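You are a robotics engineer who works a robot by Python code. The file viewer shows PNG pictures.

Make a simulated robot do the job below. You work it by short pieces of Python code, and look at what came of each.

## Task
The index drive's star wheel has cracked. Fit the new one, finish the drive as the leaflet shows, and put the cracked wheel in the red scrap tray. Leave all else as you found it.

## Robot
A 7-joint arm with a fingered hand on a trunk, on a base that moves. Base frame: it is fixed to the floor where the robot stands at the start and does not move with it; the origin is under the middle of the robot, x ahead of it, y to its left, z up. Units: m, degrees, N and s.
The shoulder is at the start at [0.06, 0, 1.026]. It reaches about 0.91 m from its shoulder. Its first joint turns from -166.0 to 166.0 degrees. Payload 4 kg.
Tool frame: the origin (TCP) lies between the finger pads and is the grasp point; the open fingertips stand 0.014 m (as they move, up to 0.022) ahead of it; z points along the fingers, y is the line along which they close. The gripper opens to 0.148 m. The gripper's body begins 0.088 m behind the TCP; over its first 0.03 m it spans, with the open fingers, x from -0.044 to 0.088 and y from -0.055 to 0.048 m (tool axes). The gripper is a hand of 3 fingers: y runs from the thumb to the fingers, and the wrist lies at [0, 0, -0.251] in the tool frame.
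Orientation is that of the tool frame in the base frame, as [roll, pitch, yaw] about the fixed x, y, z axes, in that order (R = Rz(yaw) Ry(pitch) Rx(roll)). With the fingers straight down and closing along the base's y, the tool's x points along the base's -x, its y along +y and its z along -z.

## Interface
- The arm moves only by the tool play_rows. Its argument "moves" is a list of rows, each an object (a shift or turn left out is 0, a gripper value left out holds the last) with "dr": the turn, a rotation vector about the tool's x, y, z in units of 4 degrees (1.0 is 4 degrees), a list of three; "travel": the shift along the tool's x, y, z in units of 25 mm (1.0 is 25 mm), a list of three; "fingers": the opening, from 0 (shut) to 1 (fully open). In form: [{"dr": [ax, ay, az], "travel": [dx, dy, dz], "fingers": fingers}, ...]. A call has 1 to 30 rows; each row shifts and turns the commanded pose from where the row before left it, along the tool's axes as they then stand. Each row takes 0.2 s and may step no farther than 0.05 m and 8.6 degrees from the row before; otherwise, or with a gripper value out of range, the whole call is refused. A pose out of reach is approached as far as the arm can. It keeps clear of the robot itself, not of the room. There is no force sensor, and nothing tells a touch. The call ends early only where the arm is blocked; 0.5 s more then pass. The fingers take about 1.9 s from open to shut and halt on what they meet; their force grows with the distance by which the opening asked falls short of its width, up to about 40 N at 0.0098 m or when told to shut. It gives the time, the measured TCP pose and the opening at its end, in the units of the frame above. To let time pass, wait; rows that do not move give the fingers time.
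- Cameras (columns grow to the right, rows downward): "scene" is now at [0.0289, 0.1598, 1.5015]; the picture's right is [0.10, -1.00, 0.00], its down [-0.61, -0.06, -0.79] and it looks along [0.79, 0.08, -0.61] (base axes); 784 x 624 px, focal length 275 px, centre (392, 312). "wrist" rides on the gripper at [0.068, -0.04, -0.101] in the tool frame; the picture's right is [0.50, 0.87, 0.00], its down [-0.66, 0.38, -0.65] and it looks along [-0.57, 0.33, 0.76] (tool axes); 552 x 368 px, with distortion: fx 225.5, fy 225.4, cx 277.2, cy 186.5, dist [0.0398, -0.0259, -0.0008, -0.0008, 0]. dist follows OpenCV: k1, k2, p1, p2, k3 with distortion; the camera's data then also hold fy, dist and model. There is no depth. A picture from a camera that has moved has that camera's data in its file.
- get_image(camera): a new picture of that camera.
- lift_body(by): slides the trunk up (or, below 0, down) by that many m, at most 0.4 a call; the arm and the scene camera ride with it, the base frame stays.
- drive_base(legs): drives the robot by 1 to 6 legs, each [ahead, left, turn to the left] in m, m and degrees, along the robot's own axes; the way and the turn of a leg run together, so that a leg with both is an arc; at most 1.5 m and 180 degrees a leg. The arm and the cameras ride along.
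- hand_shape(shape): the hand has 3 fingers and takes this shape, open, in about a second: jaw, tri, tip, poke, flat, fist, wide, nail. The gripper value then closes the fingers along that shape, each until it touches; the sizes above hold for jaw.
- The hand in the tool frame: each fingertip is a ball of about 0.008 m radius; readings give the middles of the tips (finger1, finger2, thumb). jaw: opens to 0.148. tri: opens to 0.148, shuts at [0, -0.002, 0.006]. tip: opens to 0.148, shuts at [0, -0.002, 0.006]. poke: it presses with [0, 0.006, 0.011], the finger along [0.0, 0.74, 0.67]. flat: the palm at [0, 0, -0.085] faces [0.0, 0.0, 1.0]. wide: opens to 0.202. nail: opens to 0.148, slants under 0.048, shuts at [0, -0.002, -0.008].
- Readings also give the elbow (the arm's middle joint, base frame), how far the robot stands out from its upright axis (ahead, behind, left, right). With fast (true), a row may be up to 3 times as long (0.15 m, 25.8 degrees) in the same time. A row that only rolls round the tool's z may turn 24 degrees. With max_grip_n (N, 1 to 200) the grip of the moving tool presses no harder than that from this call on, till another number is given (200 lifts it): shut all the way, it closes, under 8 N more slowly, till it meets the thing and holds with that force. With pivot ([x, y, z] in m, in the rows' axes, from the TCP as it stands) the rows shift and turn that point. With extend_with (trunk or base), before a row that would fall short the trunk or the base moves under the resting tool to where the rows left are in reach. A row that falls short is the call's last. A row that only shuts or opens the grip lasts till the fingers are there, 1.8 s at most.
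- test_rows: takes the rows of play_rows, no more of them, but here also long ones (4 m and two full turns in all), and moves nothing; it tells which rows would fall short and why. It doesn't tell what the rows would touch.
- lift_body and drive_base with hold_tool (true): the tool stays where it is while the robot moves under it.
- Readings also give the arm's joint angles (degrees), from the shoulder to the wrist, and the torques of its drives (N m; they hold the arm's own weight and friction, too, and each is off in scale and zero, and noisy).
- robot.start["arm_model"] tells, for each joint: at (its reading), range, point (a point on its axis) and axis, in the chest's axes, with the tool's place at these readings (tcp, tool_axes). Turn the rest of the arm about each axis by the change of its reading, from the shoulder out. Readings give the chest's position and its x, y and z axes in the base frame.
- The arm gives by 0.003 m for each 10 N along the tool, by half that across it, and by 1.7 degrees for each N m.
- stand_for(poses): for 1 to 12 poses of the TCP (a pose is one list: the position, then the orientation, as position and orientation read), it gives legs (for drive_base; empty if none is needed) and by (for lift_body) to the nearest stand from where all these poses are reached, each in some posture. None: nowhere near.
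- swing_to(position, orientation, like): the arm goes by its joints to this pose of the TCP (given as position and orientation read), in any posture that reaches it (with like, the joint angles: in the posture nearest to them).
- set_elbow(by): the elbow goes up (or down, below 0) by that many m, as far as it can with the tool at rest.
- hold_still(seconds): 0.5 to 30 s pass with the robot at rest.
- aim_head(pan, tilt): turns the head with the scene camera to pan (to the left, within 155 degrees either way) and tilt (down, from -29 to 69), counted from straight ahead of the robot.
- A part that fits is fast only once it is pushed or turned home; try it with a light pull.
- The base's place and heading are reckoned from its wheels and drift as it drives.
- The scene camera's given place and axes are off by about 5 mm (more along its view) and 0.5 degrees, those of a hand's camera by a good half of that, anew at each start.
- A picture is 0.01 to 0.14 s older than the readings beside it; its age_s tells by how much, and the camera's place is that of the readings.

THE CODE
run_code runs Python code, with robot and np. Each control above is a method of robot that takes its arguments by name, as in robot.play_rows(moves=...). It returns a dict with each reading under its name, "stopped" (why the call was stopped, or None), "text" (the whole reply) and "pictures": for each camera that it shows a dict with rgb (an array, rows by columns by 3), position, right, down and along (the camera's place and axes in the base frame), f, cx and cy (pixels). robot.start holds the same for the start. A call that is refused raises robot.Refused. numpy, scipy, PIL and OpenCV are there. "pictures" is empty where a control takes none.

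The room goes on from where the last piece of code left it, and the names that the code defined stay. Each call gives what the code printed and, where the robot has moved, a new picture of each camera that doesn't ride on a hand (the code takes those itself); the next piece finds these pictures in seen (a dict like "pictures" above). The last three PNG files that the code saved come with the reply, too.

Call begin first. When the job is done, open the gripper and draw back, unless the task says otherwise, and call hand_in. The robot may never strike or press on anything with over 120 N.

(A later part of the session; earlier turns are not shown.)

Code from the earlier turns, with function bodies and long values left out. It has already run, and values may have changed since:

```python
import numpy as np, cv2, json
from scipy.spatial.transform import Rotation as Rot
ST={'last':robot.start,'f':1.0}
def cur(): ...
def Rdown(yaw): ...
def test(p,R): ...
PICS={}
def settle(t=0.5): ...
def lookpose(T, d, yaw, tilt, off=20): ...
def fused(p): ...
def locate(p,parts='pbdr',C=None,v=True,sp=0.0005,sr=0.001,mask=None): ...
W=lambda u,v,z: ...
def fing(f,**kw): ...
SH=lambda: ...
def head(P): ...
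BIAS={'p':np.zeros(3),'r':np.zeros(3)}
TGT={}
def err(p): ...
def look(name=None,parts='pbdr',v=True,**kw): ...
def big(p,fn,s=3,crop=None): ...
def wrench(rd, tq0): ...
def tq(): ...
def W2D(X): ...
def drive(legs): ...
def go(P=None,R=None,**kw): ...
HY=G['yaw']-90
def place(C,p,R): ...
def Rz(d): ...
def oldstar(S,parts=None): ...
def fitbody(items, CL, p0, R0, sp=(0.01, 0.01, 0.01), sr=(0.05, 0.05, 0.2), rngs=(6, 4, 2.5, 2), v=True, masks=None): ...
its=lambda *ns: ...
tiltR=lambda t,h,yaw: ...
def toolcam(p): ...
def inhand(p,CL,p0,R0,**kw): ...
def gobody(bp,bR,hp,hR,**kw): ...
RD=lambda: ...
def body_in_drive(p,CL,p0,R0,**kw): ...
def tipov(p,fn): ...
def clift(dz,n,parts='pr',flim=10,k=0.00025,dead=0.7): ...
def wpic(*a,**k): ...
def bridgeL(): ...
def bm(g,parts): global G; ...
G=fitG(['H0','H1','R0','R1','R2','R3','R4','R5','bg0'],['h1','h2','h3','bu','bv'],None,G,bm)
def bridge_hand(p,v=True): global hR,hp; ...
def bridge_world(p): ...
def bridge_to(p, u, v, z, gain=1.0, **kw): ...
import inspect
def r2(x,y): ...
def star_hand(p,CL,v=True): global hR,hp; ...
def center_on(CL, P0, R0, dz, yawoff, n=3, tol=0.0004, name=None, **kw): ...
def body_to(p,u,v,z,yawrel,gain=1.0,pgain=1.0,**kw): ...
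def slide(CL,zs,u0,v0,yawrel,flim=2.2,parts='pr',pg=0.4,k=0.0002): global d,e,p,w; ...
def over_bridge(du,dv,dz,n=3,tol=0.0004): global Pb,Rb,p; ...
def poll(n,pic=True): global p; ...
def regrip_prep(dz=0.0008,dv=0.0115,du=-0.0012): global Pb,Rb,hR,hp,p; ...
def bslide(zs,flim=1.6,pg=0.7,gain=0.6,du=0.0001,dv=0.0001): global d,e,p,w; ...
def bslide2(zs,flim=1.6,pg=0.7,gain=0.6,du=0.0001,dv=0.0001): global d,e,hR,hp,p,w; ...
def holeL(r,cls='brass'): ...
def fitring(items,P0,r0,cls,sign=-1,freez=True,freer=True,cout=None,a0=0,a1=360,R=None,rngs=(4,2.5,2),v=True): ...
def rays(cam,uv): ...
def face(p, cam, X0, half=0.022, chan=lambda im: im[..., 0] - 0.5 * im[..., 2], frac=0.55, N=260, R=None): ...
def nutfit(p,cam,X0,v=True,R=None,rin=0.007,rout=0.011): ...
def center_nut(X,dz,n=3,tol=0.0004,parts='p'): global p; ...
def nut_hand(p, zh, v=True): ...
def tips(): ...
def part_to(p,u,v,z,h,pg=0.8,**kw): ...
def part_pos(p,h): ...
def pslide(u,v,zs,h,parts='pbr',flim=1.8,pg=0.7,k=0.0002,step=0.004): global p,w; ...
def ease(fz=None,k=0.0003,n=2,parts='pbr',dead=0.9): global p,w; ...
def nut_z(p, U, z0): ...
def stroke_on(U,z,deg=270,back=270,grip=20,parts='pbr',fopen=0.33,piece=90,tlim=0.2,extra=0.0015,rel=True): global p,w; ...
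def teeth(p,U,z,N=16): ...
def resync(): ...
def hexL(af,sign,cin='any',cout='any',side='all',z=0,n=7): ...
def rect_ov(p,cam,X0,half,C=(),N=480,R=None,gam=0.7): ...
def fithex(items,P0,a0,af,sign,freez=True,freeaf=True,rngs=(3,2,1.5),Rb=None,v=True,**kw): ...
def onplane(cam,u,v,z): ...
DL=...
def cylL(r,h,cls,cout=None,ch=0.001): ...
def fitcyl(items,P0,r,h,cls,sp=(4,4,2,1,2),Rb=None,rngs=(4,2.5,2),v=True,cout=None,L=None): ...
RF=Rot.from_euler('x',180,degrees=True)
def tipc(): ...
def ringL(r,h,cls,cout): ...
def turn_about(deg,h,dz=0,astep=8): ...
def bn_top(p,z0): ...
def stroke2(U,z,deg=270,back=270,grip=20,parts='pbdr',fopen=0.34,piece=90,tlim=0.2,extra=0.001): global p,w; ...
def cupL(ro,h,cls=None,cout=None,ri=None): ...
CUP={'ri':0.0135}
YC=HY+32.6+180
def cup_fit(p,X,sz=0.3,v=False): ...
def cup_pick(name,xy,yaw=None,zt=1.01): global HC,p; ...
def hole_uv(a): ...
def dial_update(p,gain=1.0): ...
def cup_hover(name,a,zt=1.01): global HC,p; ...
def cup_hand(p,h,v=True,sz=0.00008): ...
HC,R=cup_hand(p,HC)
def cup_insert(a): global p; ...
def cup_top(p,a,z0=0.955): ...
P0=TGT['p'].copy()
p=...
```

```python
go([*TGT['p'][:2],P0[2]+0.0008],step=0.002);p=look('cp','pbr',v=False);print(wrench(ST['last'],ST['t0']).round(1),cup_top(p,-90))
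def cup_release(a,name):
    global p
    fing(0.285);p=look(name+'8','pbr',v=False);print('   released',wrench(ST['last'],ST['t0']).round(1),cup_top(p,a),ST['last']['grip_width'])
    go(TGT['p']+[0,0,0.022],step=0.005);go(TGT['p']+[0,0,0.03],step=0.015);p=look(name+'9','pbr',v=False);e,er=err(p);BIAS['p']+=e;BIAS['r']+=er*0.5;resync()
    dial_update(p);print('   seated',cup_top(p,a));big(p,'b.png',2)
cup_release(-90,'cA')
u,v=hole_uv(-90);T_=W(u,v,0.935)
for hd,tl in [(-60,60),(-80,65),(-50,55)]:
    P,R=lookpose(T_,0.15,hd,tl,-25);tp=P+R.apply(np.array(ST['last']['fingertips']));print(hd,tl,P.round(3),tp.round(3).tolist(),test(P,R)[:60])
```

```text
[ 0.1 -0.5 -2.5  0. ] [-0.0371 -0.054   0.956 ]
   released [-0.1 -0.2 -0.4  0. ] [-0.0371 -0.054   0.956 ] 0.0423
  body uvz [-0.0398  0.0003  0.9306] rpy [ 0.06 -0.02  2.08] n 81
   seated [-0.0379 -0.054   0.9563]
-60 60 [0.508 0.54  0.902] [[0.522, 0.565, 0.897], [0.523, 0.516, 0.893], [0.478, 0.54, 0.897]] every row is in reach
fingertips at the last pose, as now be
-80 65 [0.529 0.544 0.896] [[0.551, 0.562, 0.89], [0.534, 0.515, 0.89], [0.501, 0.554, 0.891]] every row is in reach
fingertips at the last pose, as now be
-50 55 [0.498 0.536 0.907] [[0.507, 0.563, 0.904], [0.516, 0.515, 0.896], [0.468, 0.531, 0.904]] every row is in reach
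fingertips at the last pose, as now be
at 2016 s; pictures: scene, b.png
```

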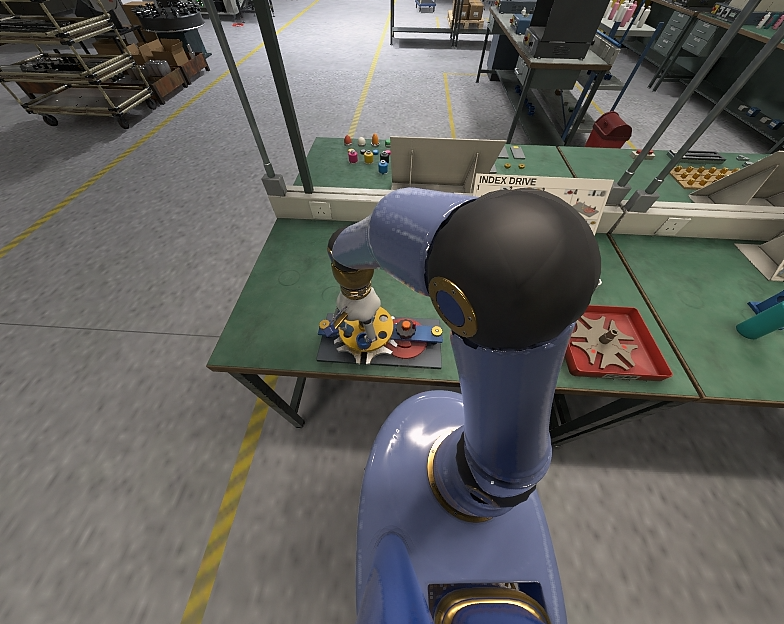

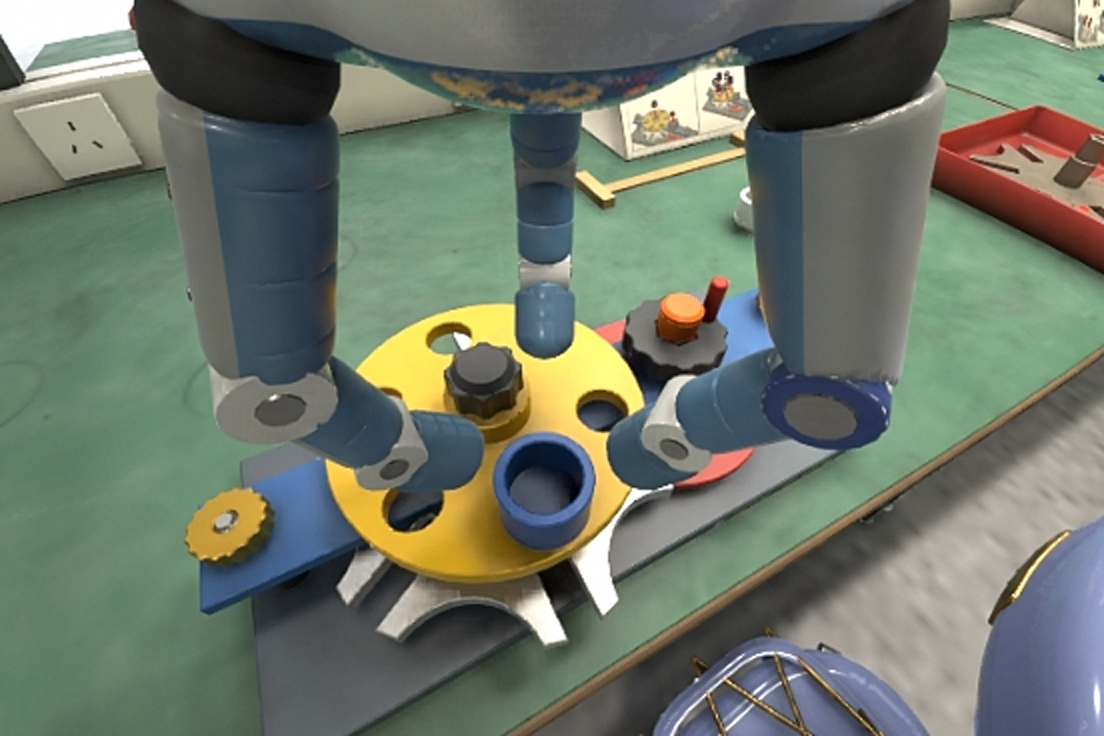

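```python
src=inspect.getsource(cup_pick).replace("fing(0,max_grip_n=15)","fing(0,max_grip_n=grip)").replace("zt=1.01):","zt=1.01,grip=15):").replace("HC=np.array([0,0,p['T'][0][2]-X[2]])","HC=np.array([0,0,p['T'][0][2]-X[2]-0.0004])")
exec(src)
if cup_pick('cC',np.array([0.7125,0.139]),grip=26):
    cup_hover('cC',210)
    print(cup_insert(210));cup_hand(p,HC);big(p,'c.png',2)
```

```text
cyl [710.98 138.39 882.69  18.84  22.43] n 93 med 0.11
   at grip, rel [-0.22 -0.13 -0.7 ] [-0.3 -0.1  0.6  0. ]
   cup in hand [ 1.93 -1.31  0.16] tilt [-0.9 -2.1  0. ] n 89 tips [ 2.66 -2.09] w 0.0364
   cup in hand [ 1.89 -1.36  0.12] tilt [-1.2 -1.9  0. ] n 87 tips [ 2.41 -1.95] w 0.0362
  body uvz [-0.0396  0.0001  0.9302] rpy [-0.06 -0.01  2.15] n 59
  body uvz [-0.0396  0.0002  0.9302] rpy [0.   0.02 2.36] n 55
   cup in hand [ 1.95 -1.08  0.09] tilt [-0.  -1.6  0. ] n 90 tips [ 2.35 -2.15] w 0.0363
   hole [-0.0852 -0.0286] cup [-0.0854 -0.0289  0.9752]
  part uvz [-0.0853 -0.0282  0.9684] F [-0.06 -0.14  0.03  0.  ] w 0.0363 nobs 121
  part uvz [-0.0847 -0.0281  0.9665] F [-0.08 -0.03  0.2   0.02] w 0.0363 nobs 125
  part uvz [-0.0848 -0.0285  0.9643] F [-0.2  -0.05 -0.21  0.02] w 0.0363 nobs 125
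  part uvz [-0.0857 -0.0291  0.9629] F [-0.18 -0.12 -0.02  0.02] w 0.0362 nobs 119
  part uvz [-0.0852 -0.0289  0.9619] F [-0.    0.02 -0.26 -0.01] w 0.0362 nobs 121
  part uvz [-0.0852 -0.0286  0.959 ] F [-0.2   0.1   0.1   0.03] w 0.0362 nobs 121
  part uvz [-0.0853 -0.0286  0.9567] F [-0.12  0.14 -0.24  0.01] w 0.0363 nobs 128
  part uvz [-0.0853 -0.0286  0.9552] F [-0.16  0.24 -0.22 -0.01] w 0.0363 nobs 128
  part uvz [-0.0854 -0.0285  0.9546] F [-0.22  0.32 -1.38  0.03] w 0.0363 nobs 125
  part uvz [-0.0859 -0.0289  0.9534] F [-0.13  0.02 -4.33  0.02] w 0.0362 nobs 130
contact
True
   cup in hand [ 1.87 -0.74  0.05] tilt [ 0.3 -2.1  0. ] n 92 tips [ 2.44 -0.88] w 0.0362
at 2045 s; pictures: scene, a.png, b.png, c.png
```

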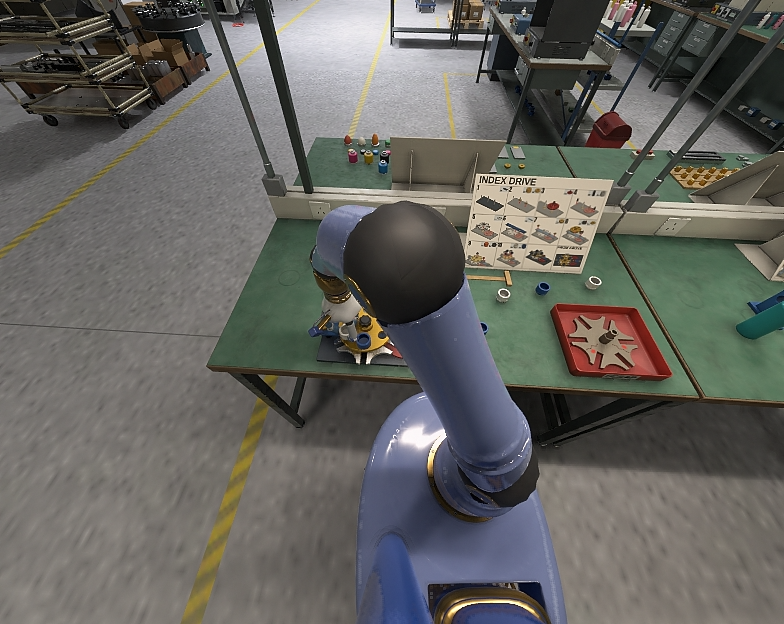

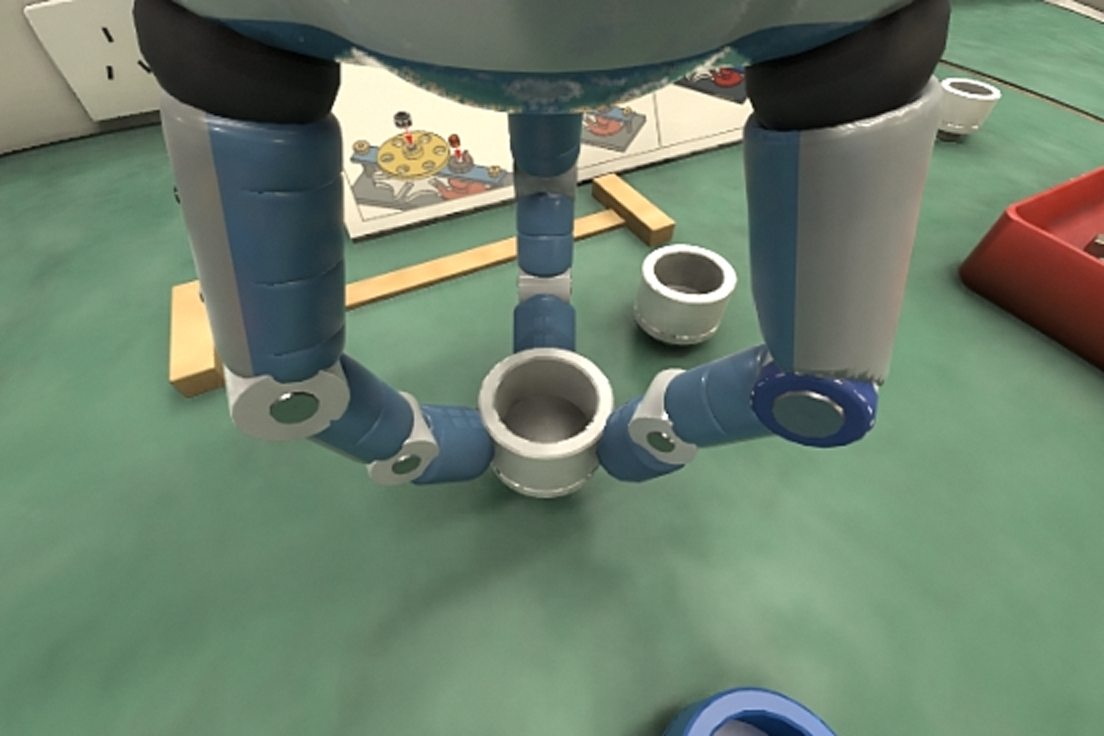

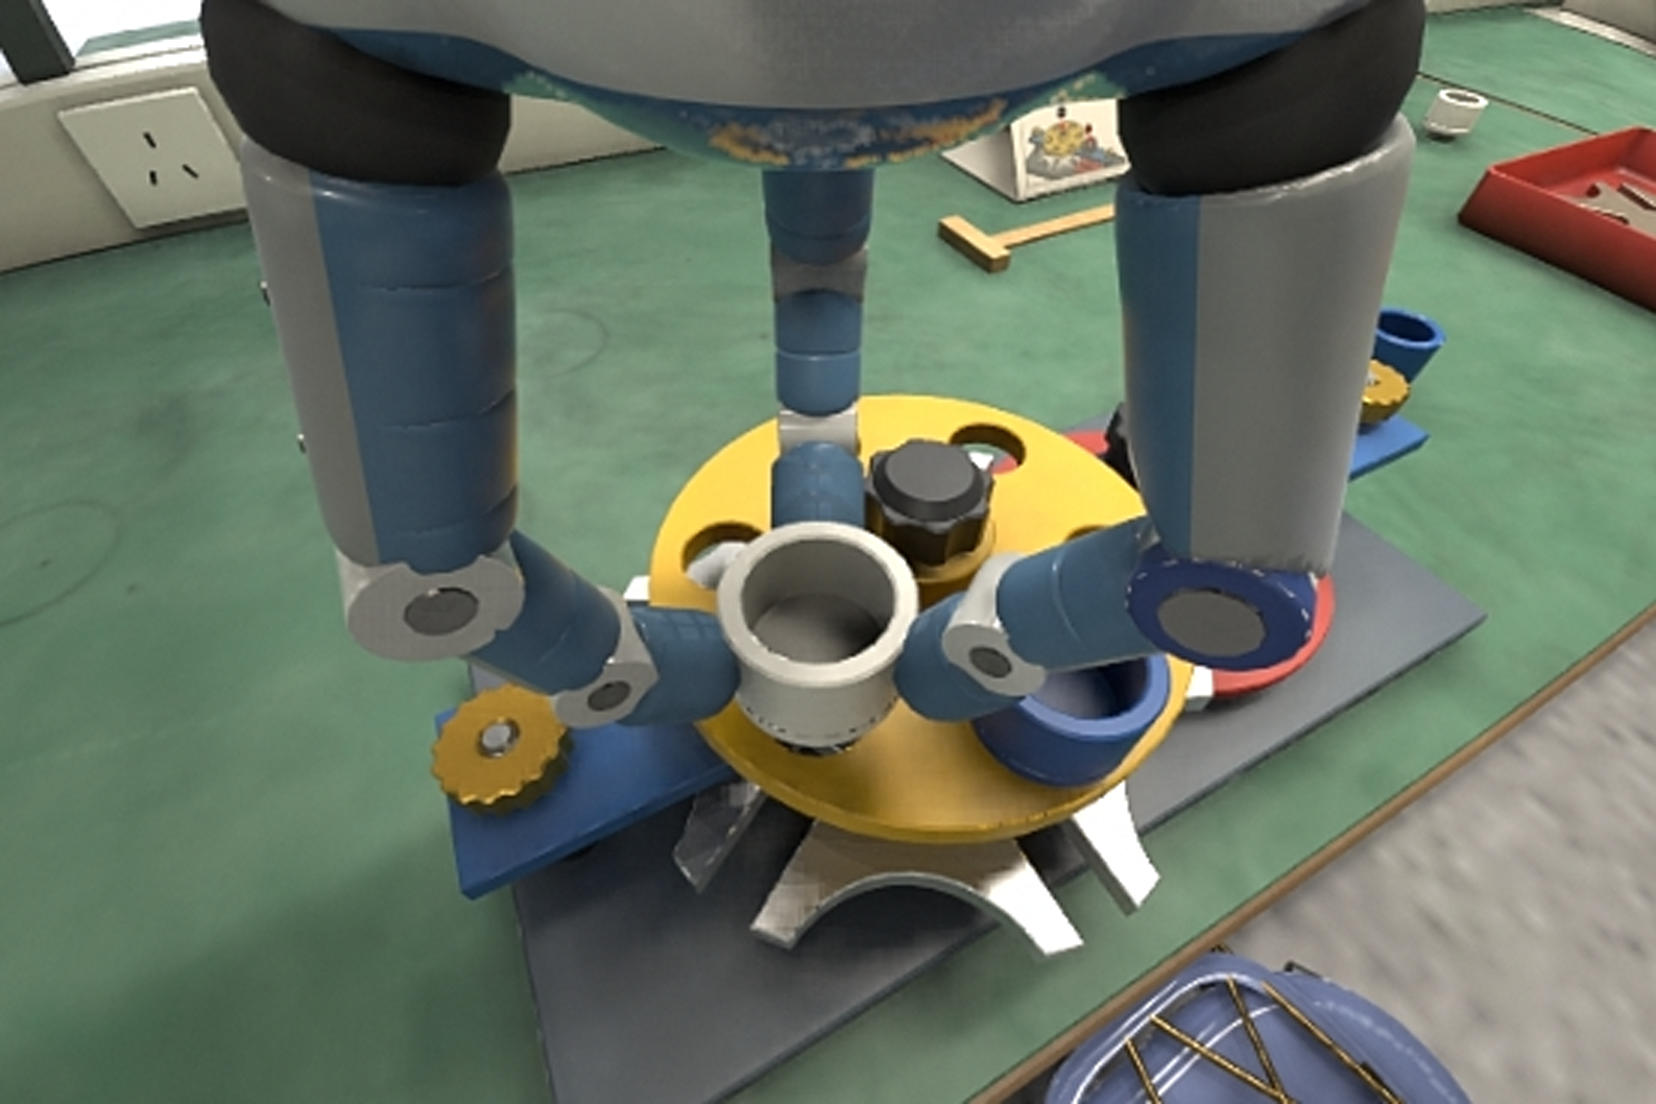

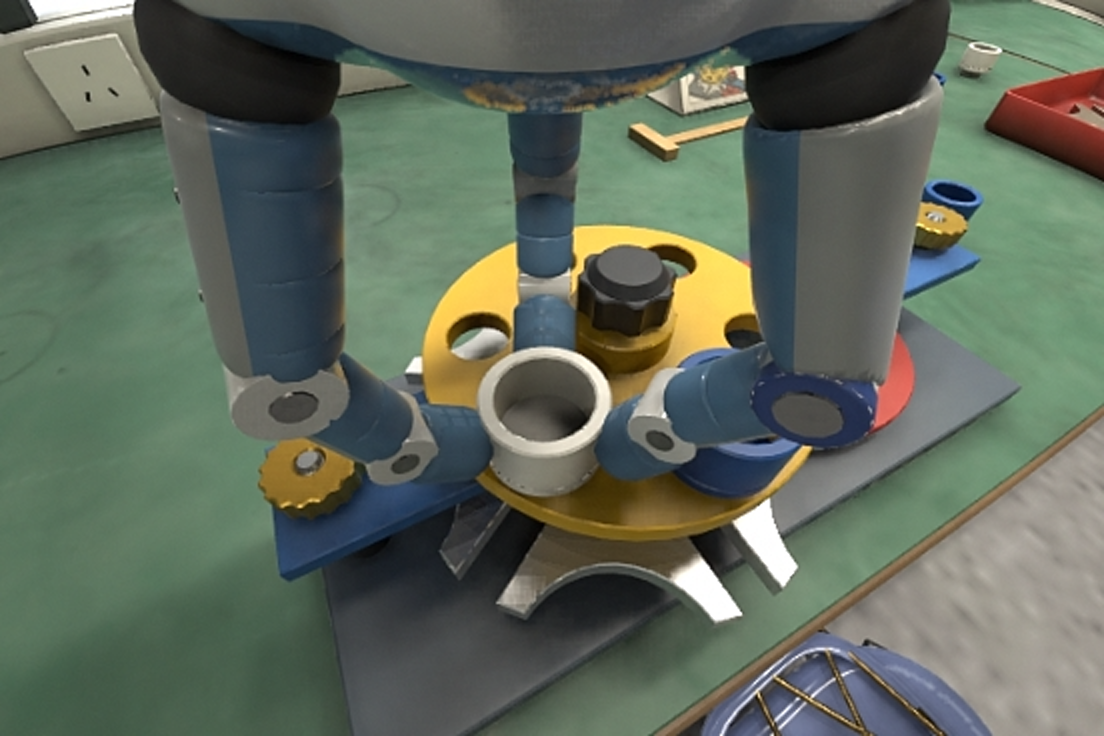

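```python
P0=TGT['p'].copy()
for i in range(9):
    go(TGT['p']-[0,0,0.0014],step=0.002);p=look('cp','pbr',v=False);w=wrench(ST['last'],ST['t0'])
    print(round((TGT['p'][2]-P0[2])*1e3,1),'TCP',W2D(p['T'][0]).round(4),'F',w.round(1),'cup top',cup_top(p,210,0.954))
    if w[2]<-19.5: break
big(p,'a.png',2)
go([*TGT['p'][:2],P0[2]+0.001],step=0.002)
for i in range(9):
    p=look('cp','pbr',v=False);w=wrench(ST['last'],ST['t0']);ct=cup_top(p,210)
    print(round((TGT['p'][2]-P0[2])*1e3,1),'TCP',W2D(p['T'][0]).round(4),'F',w.round(1),'cup top',ct)
    if w[2]>3 or ct[2]>0.9572: break
    go(TGT['p']+[0,0,0.001],step=0.002)
```

```text
-1.4 TCP [-0.0846 -0.027   0.953 ] F [ 0.  -0.4 -6.2 -0. ] cup top [-0.086  -0.0287  0.9535]
-2.8 TCP [-0.085  -0.0271  0.9524] F [ 0.1 -0.3 -7.9 -0. ] cup top [-0.0863 -0.0287  0.9529]
-4.2 TCP [-0.0851 -0.0268  0.952 ] F [  0.2  -0.  -11.    0. ] cup top [-0.0863 -0.0283  0.9526]
-5.6 TCP [-0.0852 -0.0267  0.9513] F [  0.3  -1.8 -13.9   0. ] cup top [-0.0865 -0.0282  0.9523]
-7.0 TCP [-0.0853 -0.0265  0.9509] F [  0.4  -2.1 -17.5   0.1] cup top [-0.0867 -0.0281  0.9522]
-8.4 TCP [-0.0851 -0.0261  0.9507] F [  0.1  -1.6 -19.2   0.1] cup top [-0.0865 -0.0281  0.952 ]
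-9.8 TCP [-0.0851 -0.0259  0.9504] F [  0.5  -1.7 -22.2   0.1] cup top [-0.0866 -0.028   0.952 ]
1.0 TCP [-0.0846 -0.0268  0.9533] F [-0.8  0.8 -1.3 -0. ] cup top [-0.0857 -0.0289  0.9535]
2.0 TCP [-0.084  -0.0266  0.954 ] F [-0.5  0.8 -1.2 -0. ] cup top [-0.0852 -0.0289  0.9545]
3.0 TCP [-0.0848 -0.0266  0.9549] F [-0.3  0.   0.1  0. ] cup top [-0.0859 -0.0288  0.9551]
4.0 TCP [-0.085  -0.0264  0.9556] F [-0.2  0.  -0.1  0. ] cup top [-0.0862 -0.0286  0.9558]
5.0 TCP [-0.0849 -0.0261  0.9575] F [-0.3 -0.2 -0.4 -0. ] cup top [-0.0862 -0.0285  0.9579]
at 2057 s; pictures: scene, a.png
```

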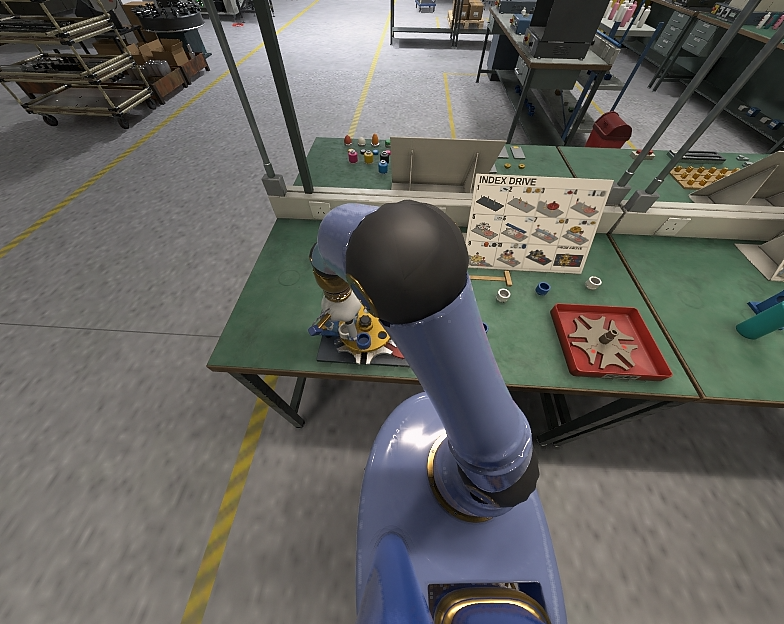

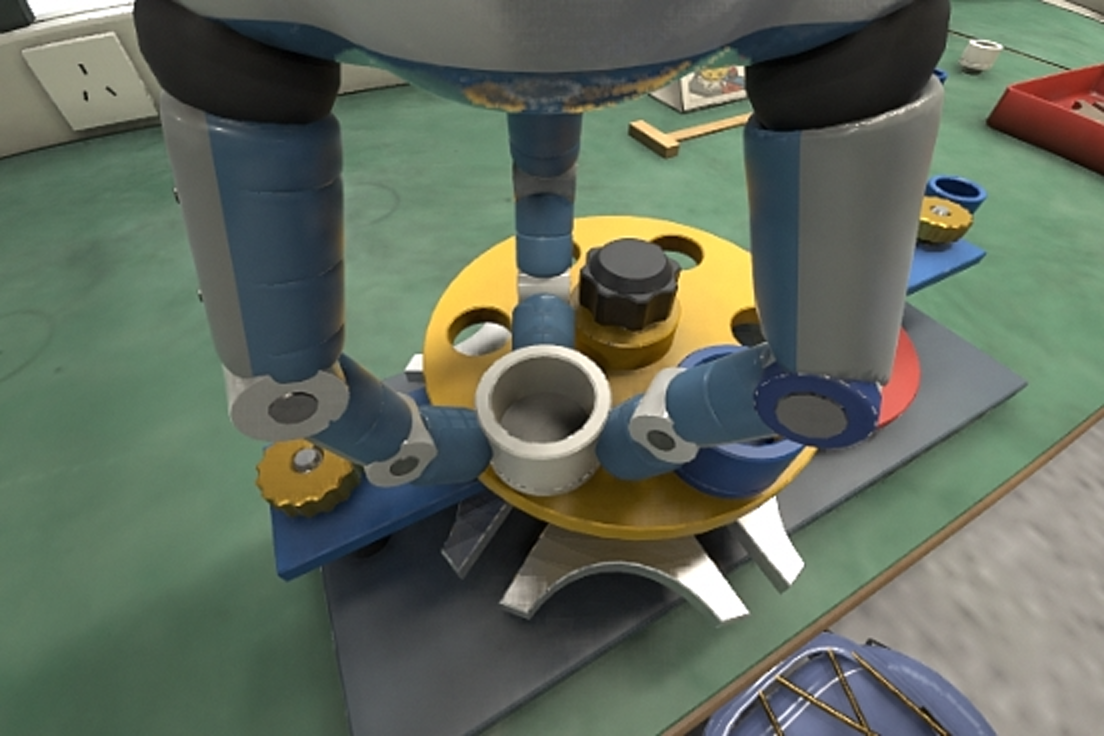

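```python
go([*TGT['p'][:2],P0[2]+0.0018],step=0.002);p=look('cp','pbr',v=False);print(wrench(ST['last'],ST['t0']).round(1),cup_top(p,210))
cup_release(210,'cC')
def cup_do(name,xy,a):
    if not cup_pick(name,np.array(xy)): return False
    cup_hover(name,a)
    if not cup_insert(a): print('blocked early');return False
    z=part_pos(p,HC)[2]
    if z>0.9568: print('high',z);return False
    go(TGT['p']+[0,0,0.0006]);cup_release(a,name);return True
print(cup_do('cB',[0.615,0.147],150))
```

```text
[-0.1  0.3 -1.1 -0. ] [-0.0855 -0.0292  0.9543]
   released [-0.2  0.1 -0.5  0. ] [-0.0855 -0.0292  0.9542] 0.0425
  body uvz [-0.0398  0.0005  0.9301] rpy [-0.02 -0.05  2.62] n 54
   seated [-0.085  -0.0287  0.9542]
   cyl [614.85 146.93 882.72  18.67  23.27] n 94 med 0.17
   at grip, rel [ 0.34  0.17 -1.14] [-0.  -0.  -0.8  0. ]
   cup in hand [-2.12  0.71  0.59] tilt [-0.7 -0.4  0. ] n 86 tips [-2.03  0.34] w 0.0342
   cup in hand [-2.01  0.7   0.56] tilt [-0.7  0.2 -0. ] n 90 tips [-2.03  0.34] w 0.0342
  body uvz [-0.0396  0.0003  0.9301] rpy [-0.02 -0.01  2.54] n 47
  body uvz [-0.0392  0.0003  0.9302] rpy [ 0.01 -0.01  2.61] n 64
   cup in hand [-1.61  0.91  0.52] tilt [ 0.5 -1.   0. ] n 89 tips [-2.02  0.71] w 0.0336
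   hole [-0.0873  0.0251] cup [-0.088   0.0254  0.9754]
  part uvz [-0.0876  0.0255  0.9693] F [-0.21  0.07  0.19 -0.  ] w 0.0336 nobs 159
  part uvz [-0.0876  0.0245  0.9659] F [-0.08 -0.   -0.02 -0.01] w 0.0336 nobs 152
  part uvz [-0.0869  0.0256  0.9646] F [-0.   -0.06  0.1  -0.  ] w 0.0342 nobs 154
  part uvz [-0.087   0.0247  0.9634] F [-0.26  0.03 -0.07 -0.01] w 0.0342 nobs 144
  part uvz [-0.0874  0.0254  0.961 ] F [ 0.02  0.01  0.07 -0.02] w 0.0342 nobs 150
  part uvz [-0.0875  0.0254  0.9588] F [ 0.16  0.24 -0.14 -0.01] w 0.0342 nobs 147
  part uvz [-0.0875  0.0254  0.9564] F [ 0.18  0.5   0.24 -0.  ] w 0.0342 nobs 135
  part uvz [-0.0877  0.0254  0.9552] F [ 0.05  0.59  0.08 -0.01] w 0.0342 nobs 142
  part uvz [-0.0879  0.0254  0.9544] F [-0.21 -0.08 -1.81 -0.01] w 0.0343 nobs 136
  part uvz [-0.0877  0.0258  0.9532] F [ 0.05 -0.92 -3.66 -0.01] w 0.0339 nobs 141
contact
   ease F [ 0.01  0.68 -2.08 -0.01]
   released [-0.2  0.   0.2 -0. ] [-0.0874  0.0252  0.9559] 0.0415
  body uvz [-0.0395  0.0002  0.9302] rpy [-0.01 -0.03  2.41] n 50
   seated [-0.0875  0.0248  0.9553]
True
at 2099 s; pictures: scene, a.png, b.png
```

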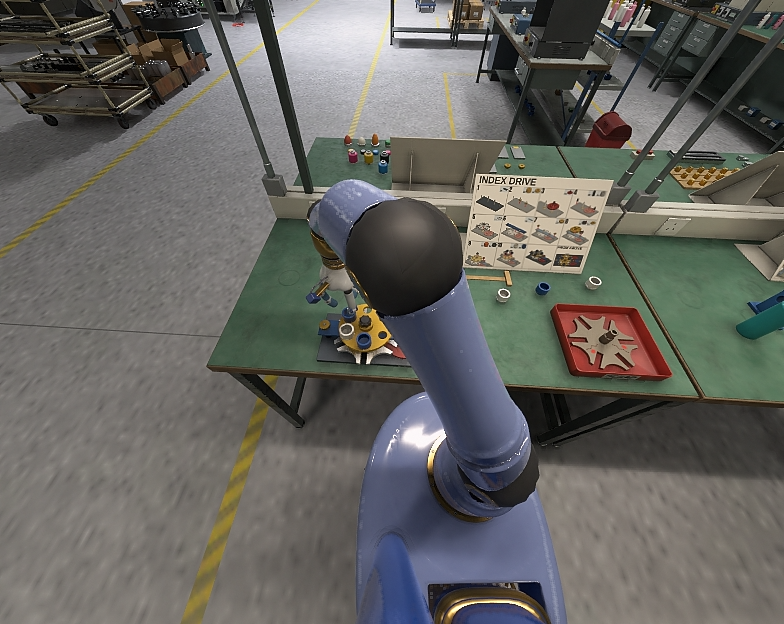

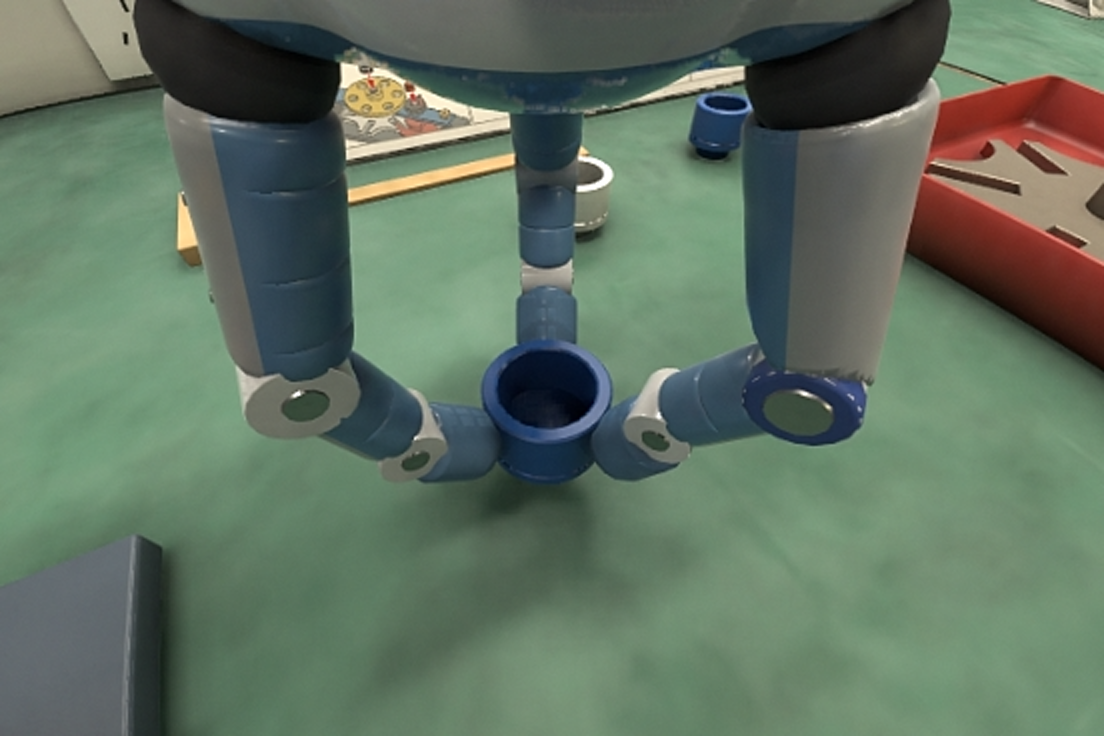

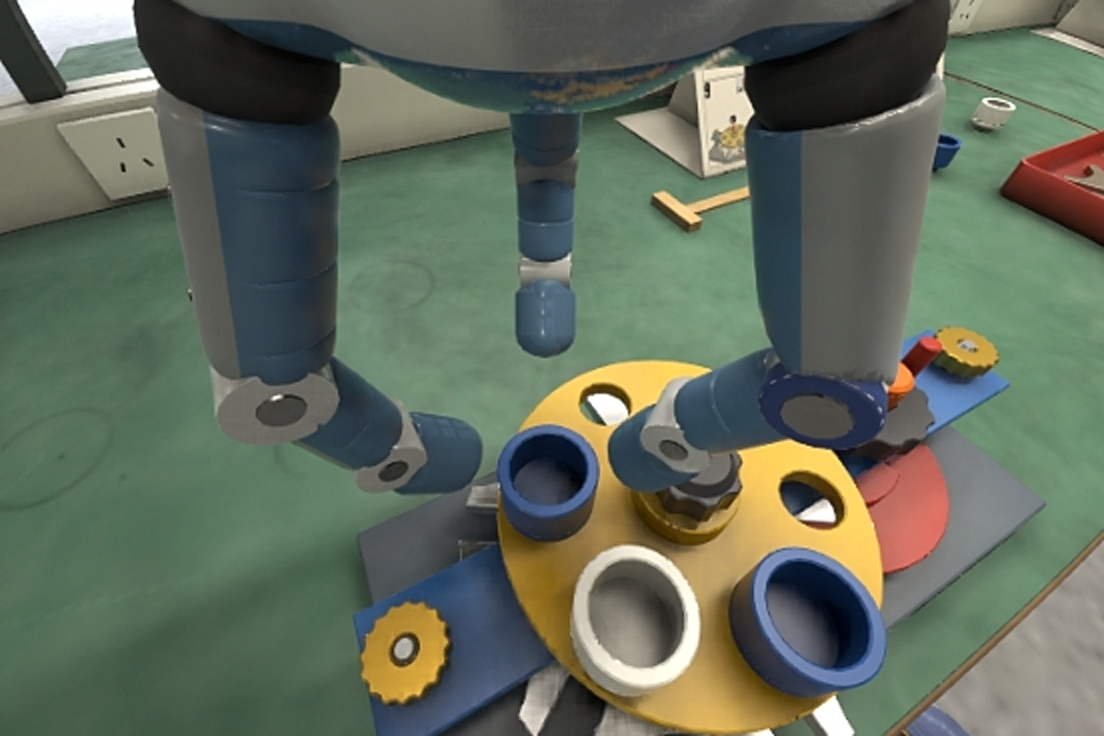

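```python
print(cup_do('cD',[0.744,0.049],90))
print(test([0.774,-0.090,1.0],Rdown(YC))[:200]);print(test([0.774,-0.090,0.883],Rdown(YC))[:200])
```

```text
cyl [743.89  49.81 882.25  18.76  22.51] n 94 med 0.12
   at grip, rel [ 0.28  0.18 -0.63] [-0.2  0.   0.  -0. ]
   cup in hand [-0.53  0.98  0.18] tilt [-1.1 -1.  -0. ] n 91 tips [0.39 0.62] w 0.0315
   cup in hand [-0.53  0.97  0.15] tilt [-1.1 -1.1 -0. ] n 89 tips [0.39 0.62] w 0.0315
  body uvz [-0.0396  0.0008  0.9303] rpy [ 0.01 -0.09  2.26] n 51
  body uvz [-0.0396  0.0008  0.9301] rpy [ 0.02 -0.06  2.37] n 37
   cup in hand [-0.27  0.78  0.13] tilt [ 0.4 -0.9  0. ] n 90 tips [0.39 0.62] w 0.0312
   hole [-0.0417  0.0543] cup [-0.0415  0.0549  0.9746]
  part uvz [-0.0417  0.0543  0.9687] F [-0.04  0.02  0.11 -0.06] w 0.0312 nobs 135
  part uvz [-0.0419  0.0545  0.9665] F [ 0.02 -0.1   0.23 -0.06] w 0.0312 nobs 136
  part uvz [-0.042   0.0536  0.9643] F [ 0.01 -0.    0.02 -0.06] w 0.0312 nobs 138
  part uvz [-0.0416  0.0542  0.9632] F [-0.15 -0.15 -0.   -0.08] w 0.0312 nobs 133
  part uvz [-0.0417  0.0543  0.9618] F [-0.01  0.03 -0.11 -0.05] w 0.0312 nobs 138
  part uvz [-0.042   0.0544  0.9591] F [-0.08 -0.12 -0.39 -0.05] w 0.0312 nobs 131
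  part uvz [-0.0421  0.0547  0.9564] F [ 0.09  0.21 -0.03 -0.06] w 0.0312 nobs 118
  part uvz [-0.0418  0.0547  0.9546] F [ 0.1   0.14  0.13 -0.04] w 0.0312 nobs 118
  part uvz [-0.0419  0.0548  0.9546] F [-0.01  0.32 -0.36 -0.05] w 0.0312 nobs 118
  part uvz [-0.0425  0.0552  0.9536] F [-0.57  0.16 -3.51 -0.07] w 0.0317 nobs 113
contact
   released [-0.1 -0.1  0.2 -0.1] [-0.0417  0.0547  0.9558] 0.0416
  body uvz [-0.0395  0.0009  0.9305] rpy [-0.02 -0.05  1.93] n 43
   seated [-0.0418  0.0549  0.9555]
True
every row is in reach
fingertips at the last pose, as now bent (base frame): [[0.777, -0.06, 0.996], [0.8, -0.104, 0.996], [0.75, -0.103, 0.996]]
every row is in reach
fingertips at the last pose, as now bent (base frame): [[0.777, -0.06, 0.879], [0.801, -0.104, 0.879], [0.75, -0.103, 0.879]]
at 2134 s; pictures: scene, a.png, b.png
```

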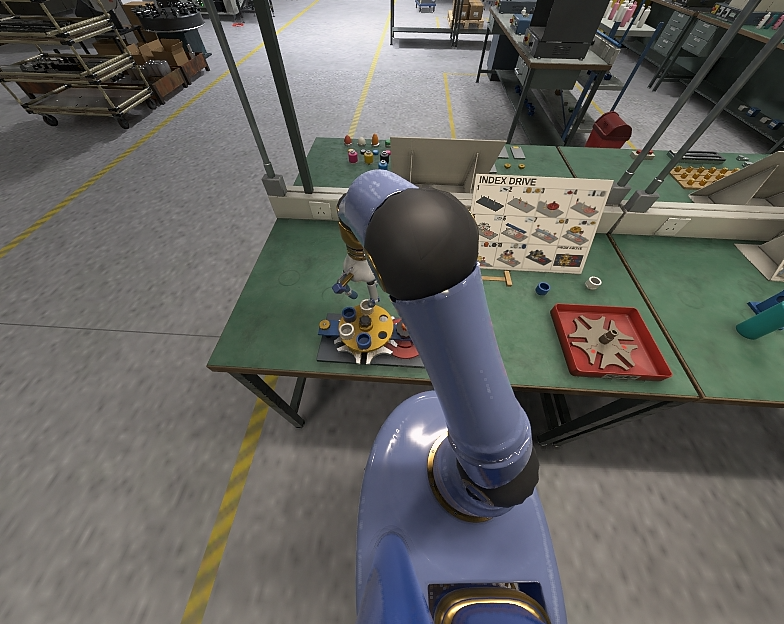

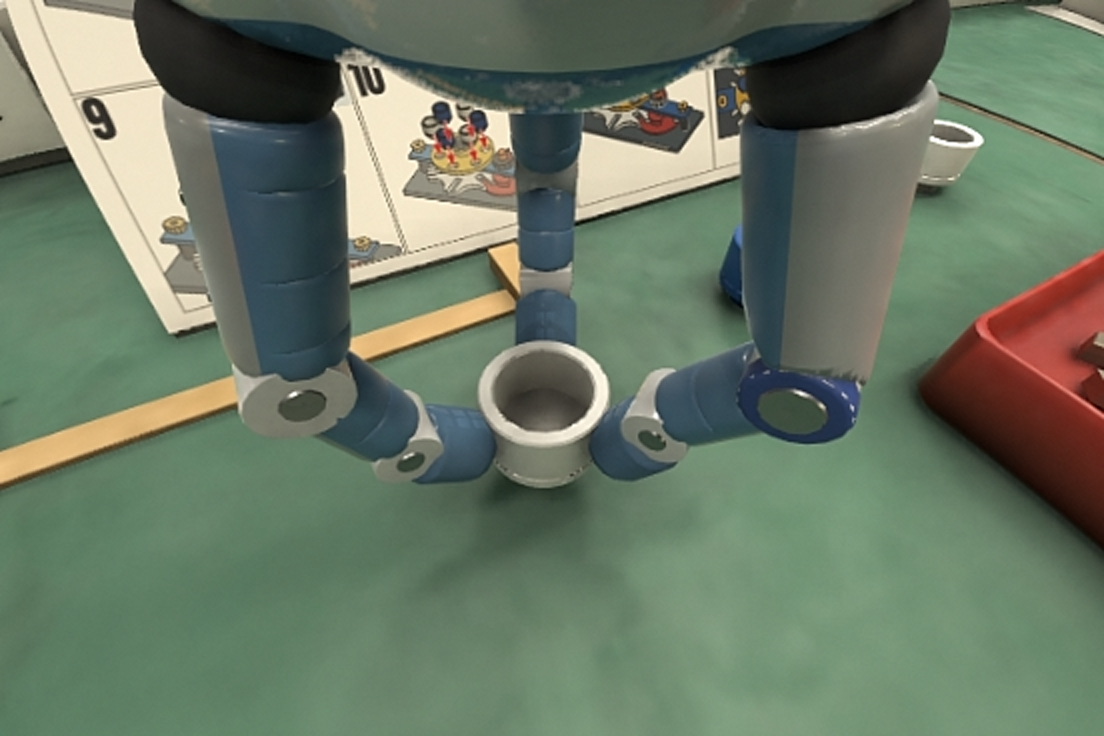

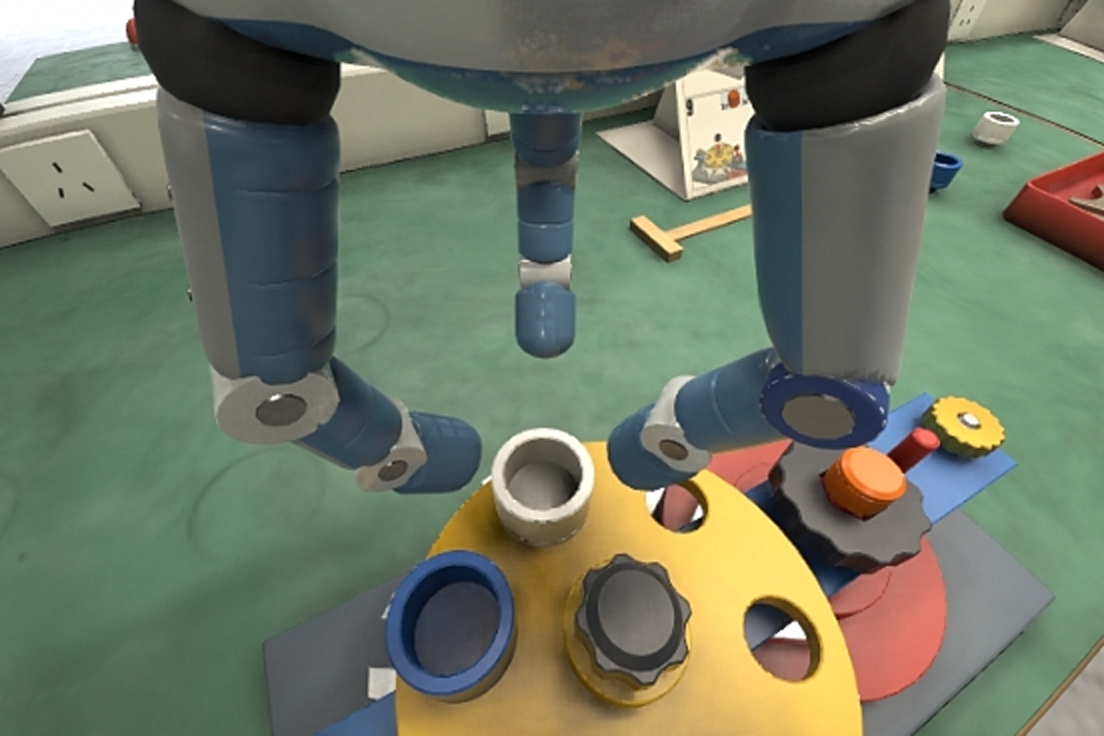

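```python
print(cup_do('cE',[0.774,-0.090],30))
FY=lambda P,yaw:[*P,*Rdown(yaw).as_euler('xyz',degrees=True)]
print(robot.stand_for(poses=[FY([0.794,-0.267,0.883],YC),FY([0.794,-0.267,1.0],YC),FY(W(*hole_uv(-30),0.954).tolist(),YC)])['text'])
```

```text
cyl [771.04 -90.2  882.9   18.61  23.49] n 93 med 0.14
   at grip, rel [ 0.18  0.52 -0.49] [-0.1 -0.1  0.1 -0. ]
   cup in hand [-0.14  0.24  0.05] tilt [-0.2  0.3  0. ] n 83 tips [-0.55 -0.04] w 0.0332
   cup in hand [-0.16  0.24  0.06] tilt [-0.2  0.2  0. ] n 88 tips [-0.55 -0.04] w 0.0332
  body uvz [-0.039   0.0002  0.9301] rpy [-0.05 -0.05  2.41] n 35
  body uvz [-0.0389  0.0004  0.93  ] rpy [-0.05 -0.03  2.34] n 33
   cup in hand [-0.43  0.74  0.08] tilt [ 0.2 -0.8 -0. ] n 88 tips [-0.8   0.52] w 0.0332
   hole [0.0062 0.0292] cup [0.0065 0.0299 0.9742]
  part uvz [0.0053 0.0301 0.9695] F [ 0.11  0.24 -0.22  0.02] w 0.0332 nobs 115
  part uvz [0.006  0.0295 0.9662] F [-0.26 -0.04 -0.02  0.01] w 0.0332 nobs 113
  part uvz [0.0058 0.0285 0.9642] F [-0.15  0.19  0.01  0.02] w 0.0332 nobs 129
  part uvz [0.0066 0.0293 0.9636] F [-0.07  0.14  0.24  0.01] w 0.0332 nobs 122
  part uvz [0.0063 0.029  0.9617] F [-0.05 -0.05  0.47  0.01] w 0.0333 nobs 130
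  part uvz [0.0063 0.0293 0.9591] F [-0.22 -0.13  0.58  0.03] w 0.0333 nobs 129
  part uvz [0.0064 0.0297 0.956 ] F [-0.16 -0.04  0.72 -0.01] w 0.0334 nobs 125
  part uvz [0.0063 0.0288 0.9559] F [ 0.09 -0.49 -1.3  -0.01] w 0.0334 nobs 135
  part uvz [0.007  0.0294 0.9543] F [-0.13  0.14 -4.09 -0.01] w 0.034 nobs 124
contact
   released [-0.1  0.  -0.4  0. ] [0.0073 0.0291 0.9561] 0.0425
  body uvz [-0.039   0.0004  0.93  ] rpy [-0.04 -0.03  2.26] n 30
   seated [0.0071 0.0289 0.9561]
True
legs: [[0.15, -0.225, 0.0], [0.0, 0.0, 15.0]]
by: 0.0
at 2170 s; pictures: scene, a.png, b.png
```

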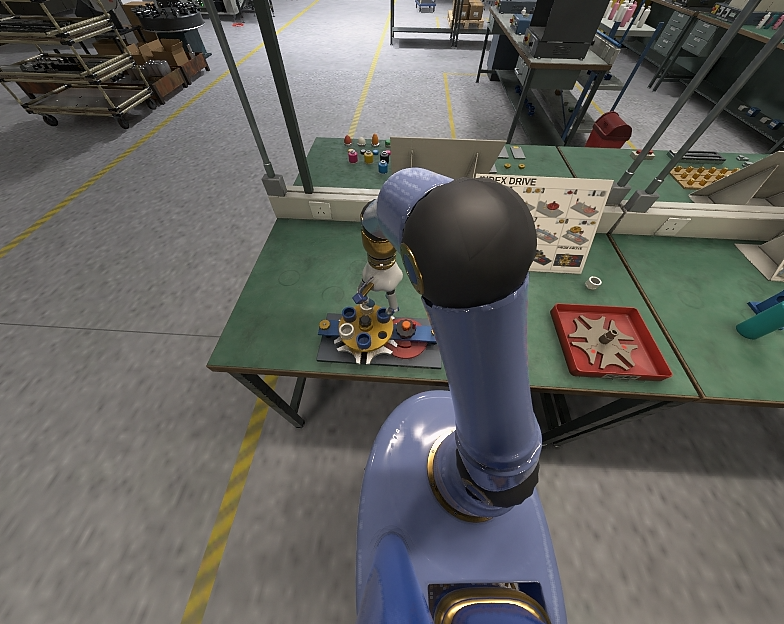

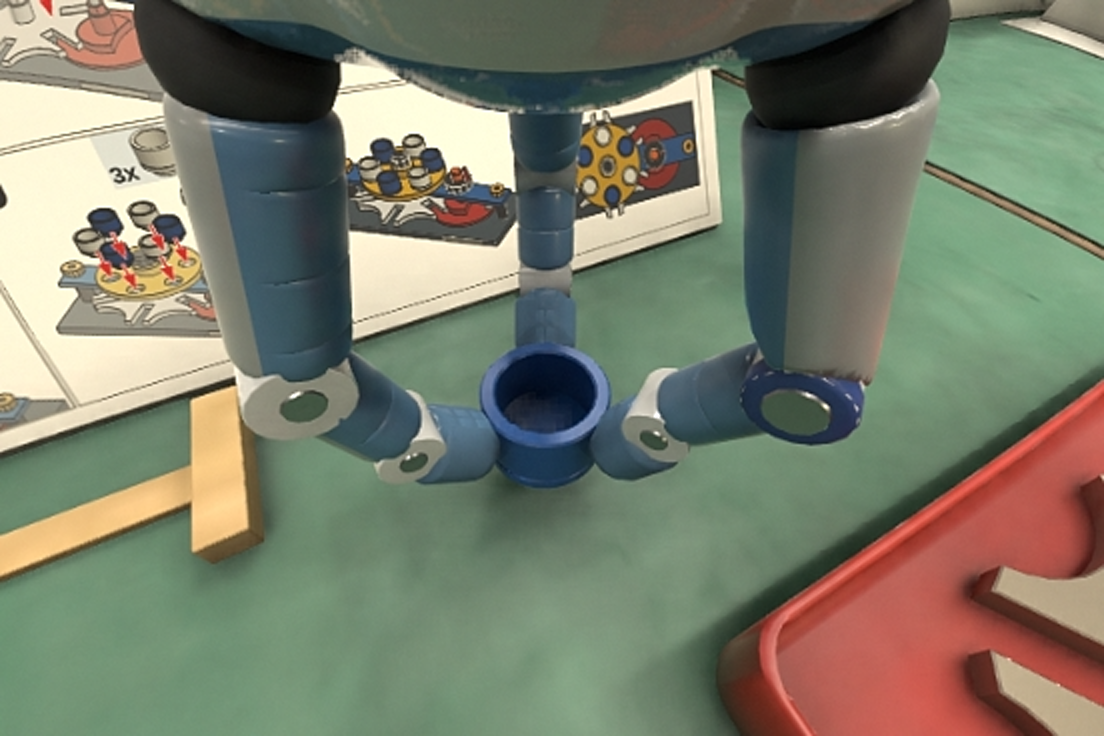

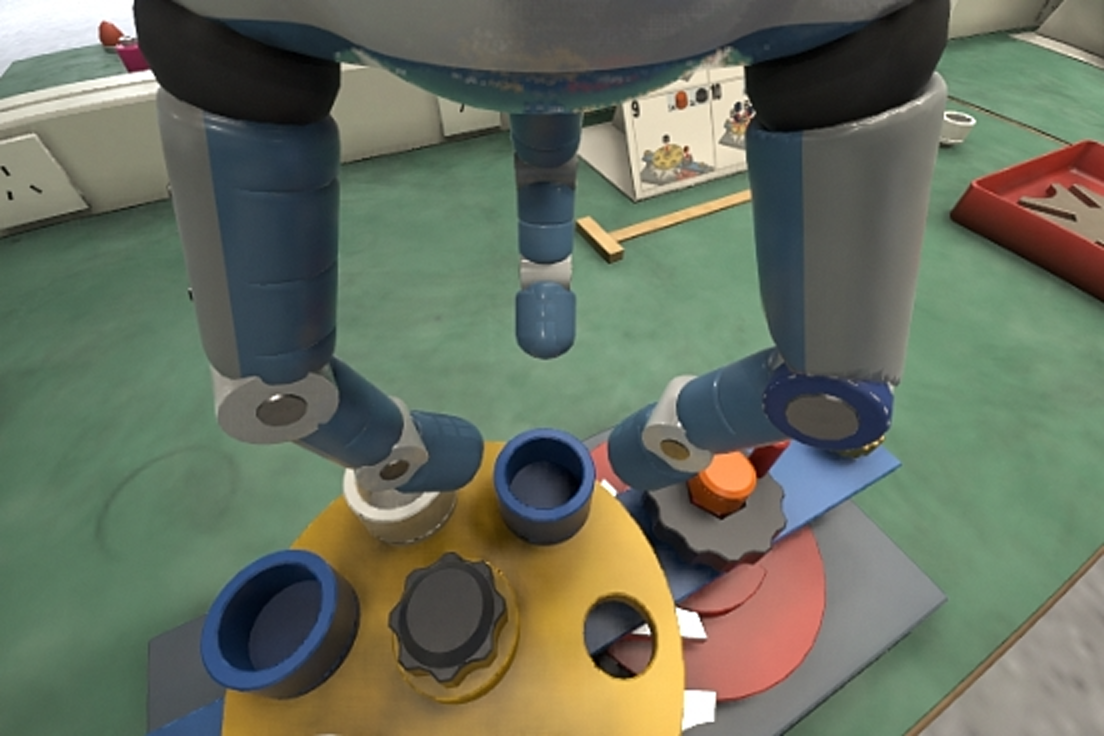

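```python
go([0.62,0.36,1.08],YC,step=0.03)
drive([[-0.018,-0.25,0]])
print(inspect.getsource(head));print(SH,ST['last']['chest'] if 'chest' in ST['last'] else [k for k in ST['last']])
SH=np.array(SH,float);SH[:2]+=np.array([-0.018,-0.25])
print(cur()[0],test([0.794,-0.267,0.883],Rdown(YC))[:120]);print(test([0.794,-0.267,1.0],Rdown(YC))[:120]);print(test(W(*hole_uv(-30),0.954),Rdown(YC))[:120])
```

```text
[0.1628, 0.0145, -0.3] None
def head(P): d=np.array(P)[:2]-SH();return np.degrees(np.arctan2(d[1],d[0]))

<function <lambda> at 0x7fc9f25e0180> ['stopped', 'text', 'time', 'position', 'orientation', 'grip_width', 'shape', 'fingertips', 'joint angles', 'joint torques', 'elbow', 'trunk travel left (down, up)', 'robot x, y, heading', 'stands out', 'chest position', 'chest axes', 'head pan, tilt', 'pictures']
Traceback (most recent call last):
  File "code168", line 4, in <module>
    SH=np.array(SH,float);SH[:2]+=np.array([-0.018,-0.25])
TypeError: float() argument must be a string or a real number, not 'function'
at 2174 s; pictures: scene
```

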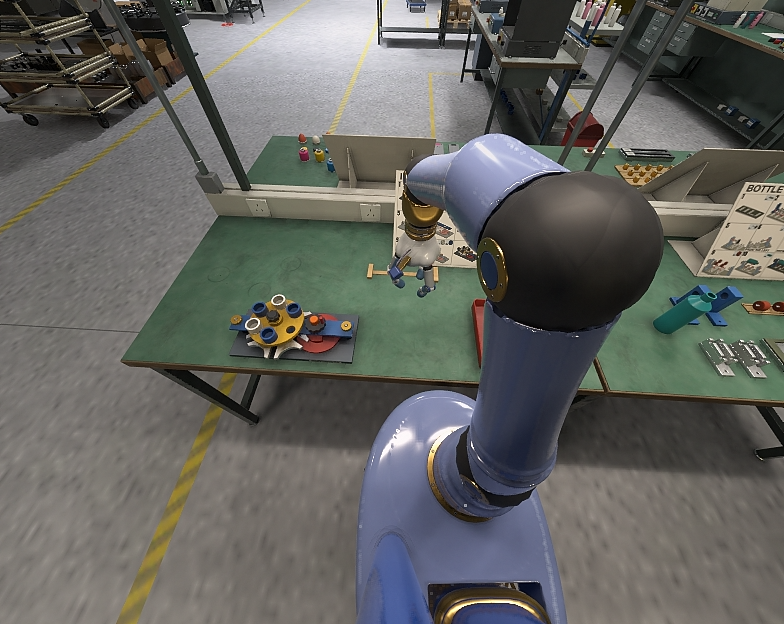

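```python
print(cur()[0],SH(),test([0.794,-0.267,0.883],Rdown(YC))[:60]);print(test([0.794,-0.267,1.0],Rdown(YC))[:60]);print(test(W(*hole_uv(-30),0.954),Rdown(YC))[:60])
fing(0.8)
go(W(0.0,-0.02,1.04),YC+25,step=0.035);settle();wpic('rg1')
go(W(0.02,-0.02,1.03),YC-20,step=0.035);settle();p=wpic('rg2');big(p,'a.png',2)
for n in ('rg1','rg2'):
    q=PICS[n];locate(q,'pbr',sp=0.004,sr=0.006);print((q['T'][0]-fused(q)[0]).round(4),np.degrees((q['T'][1]*fused(q)[1].inv()).as_rotvec()).round(2))
```

```text
[0.5998 0.1104 1.0805] [0.2213 0.0169] every row is in reach
fingertips at the last pose, as now be
every row is in reach
fingertips at the last pose, as now be
every row is in reach
fingertips at the last pose, as now be
loc n 87 med 0.12 d [3.09 2.57 0.07] sd [0.58 0.87 0.14]
[0.0031 0.0026 0.0001] [-0.1  -0.01 -0.11]
loc n 89 med 0.13 d [2.14 2.92 1.13] sd [0.58 1.3  0.98]
[0.0021 0.0029 0.0011] [-0.19 -0.12  0.21]
at 2181 s; pictures: scene, a.png
```

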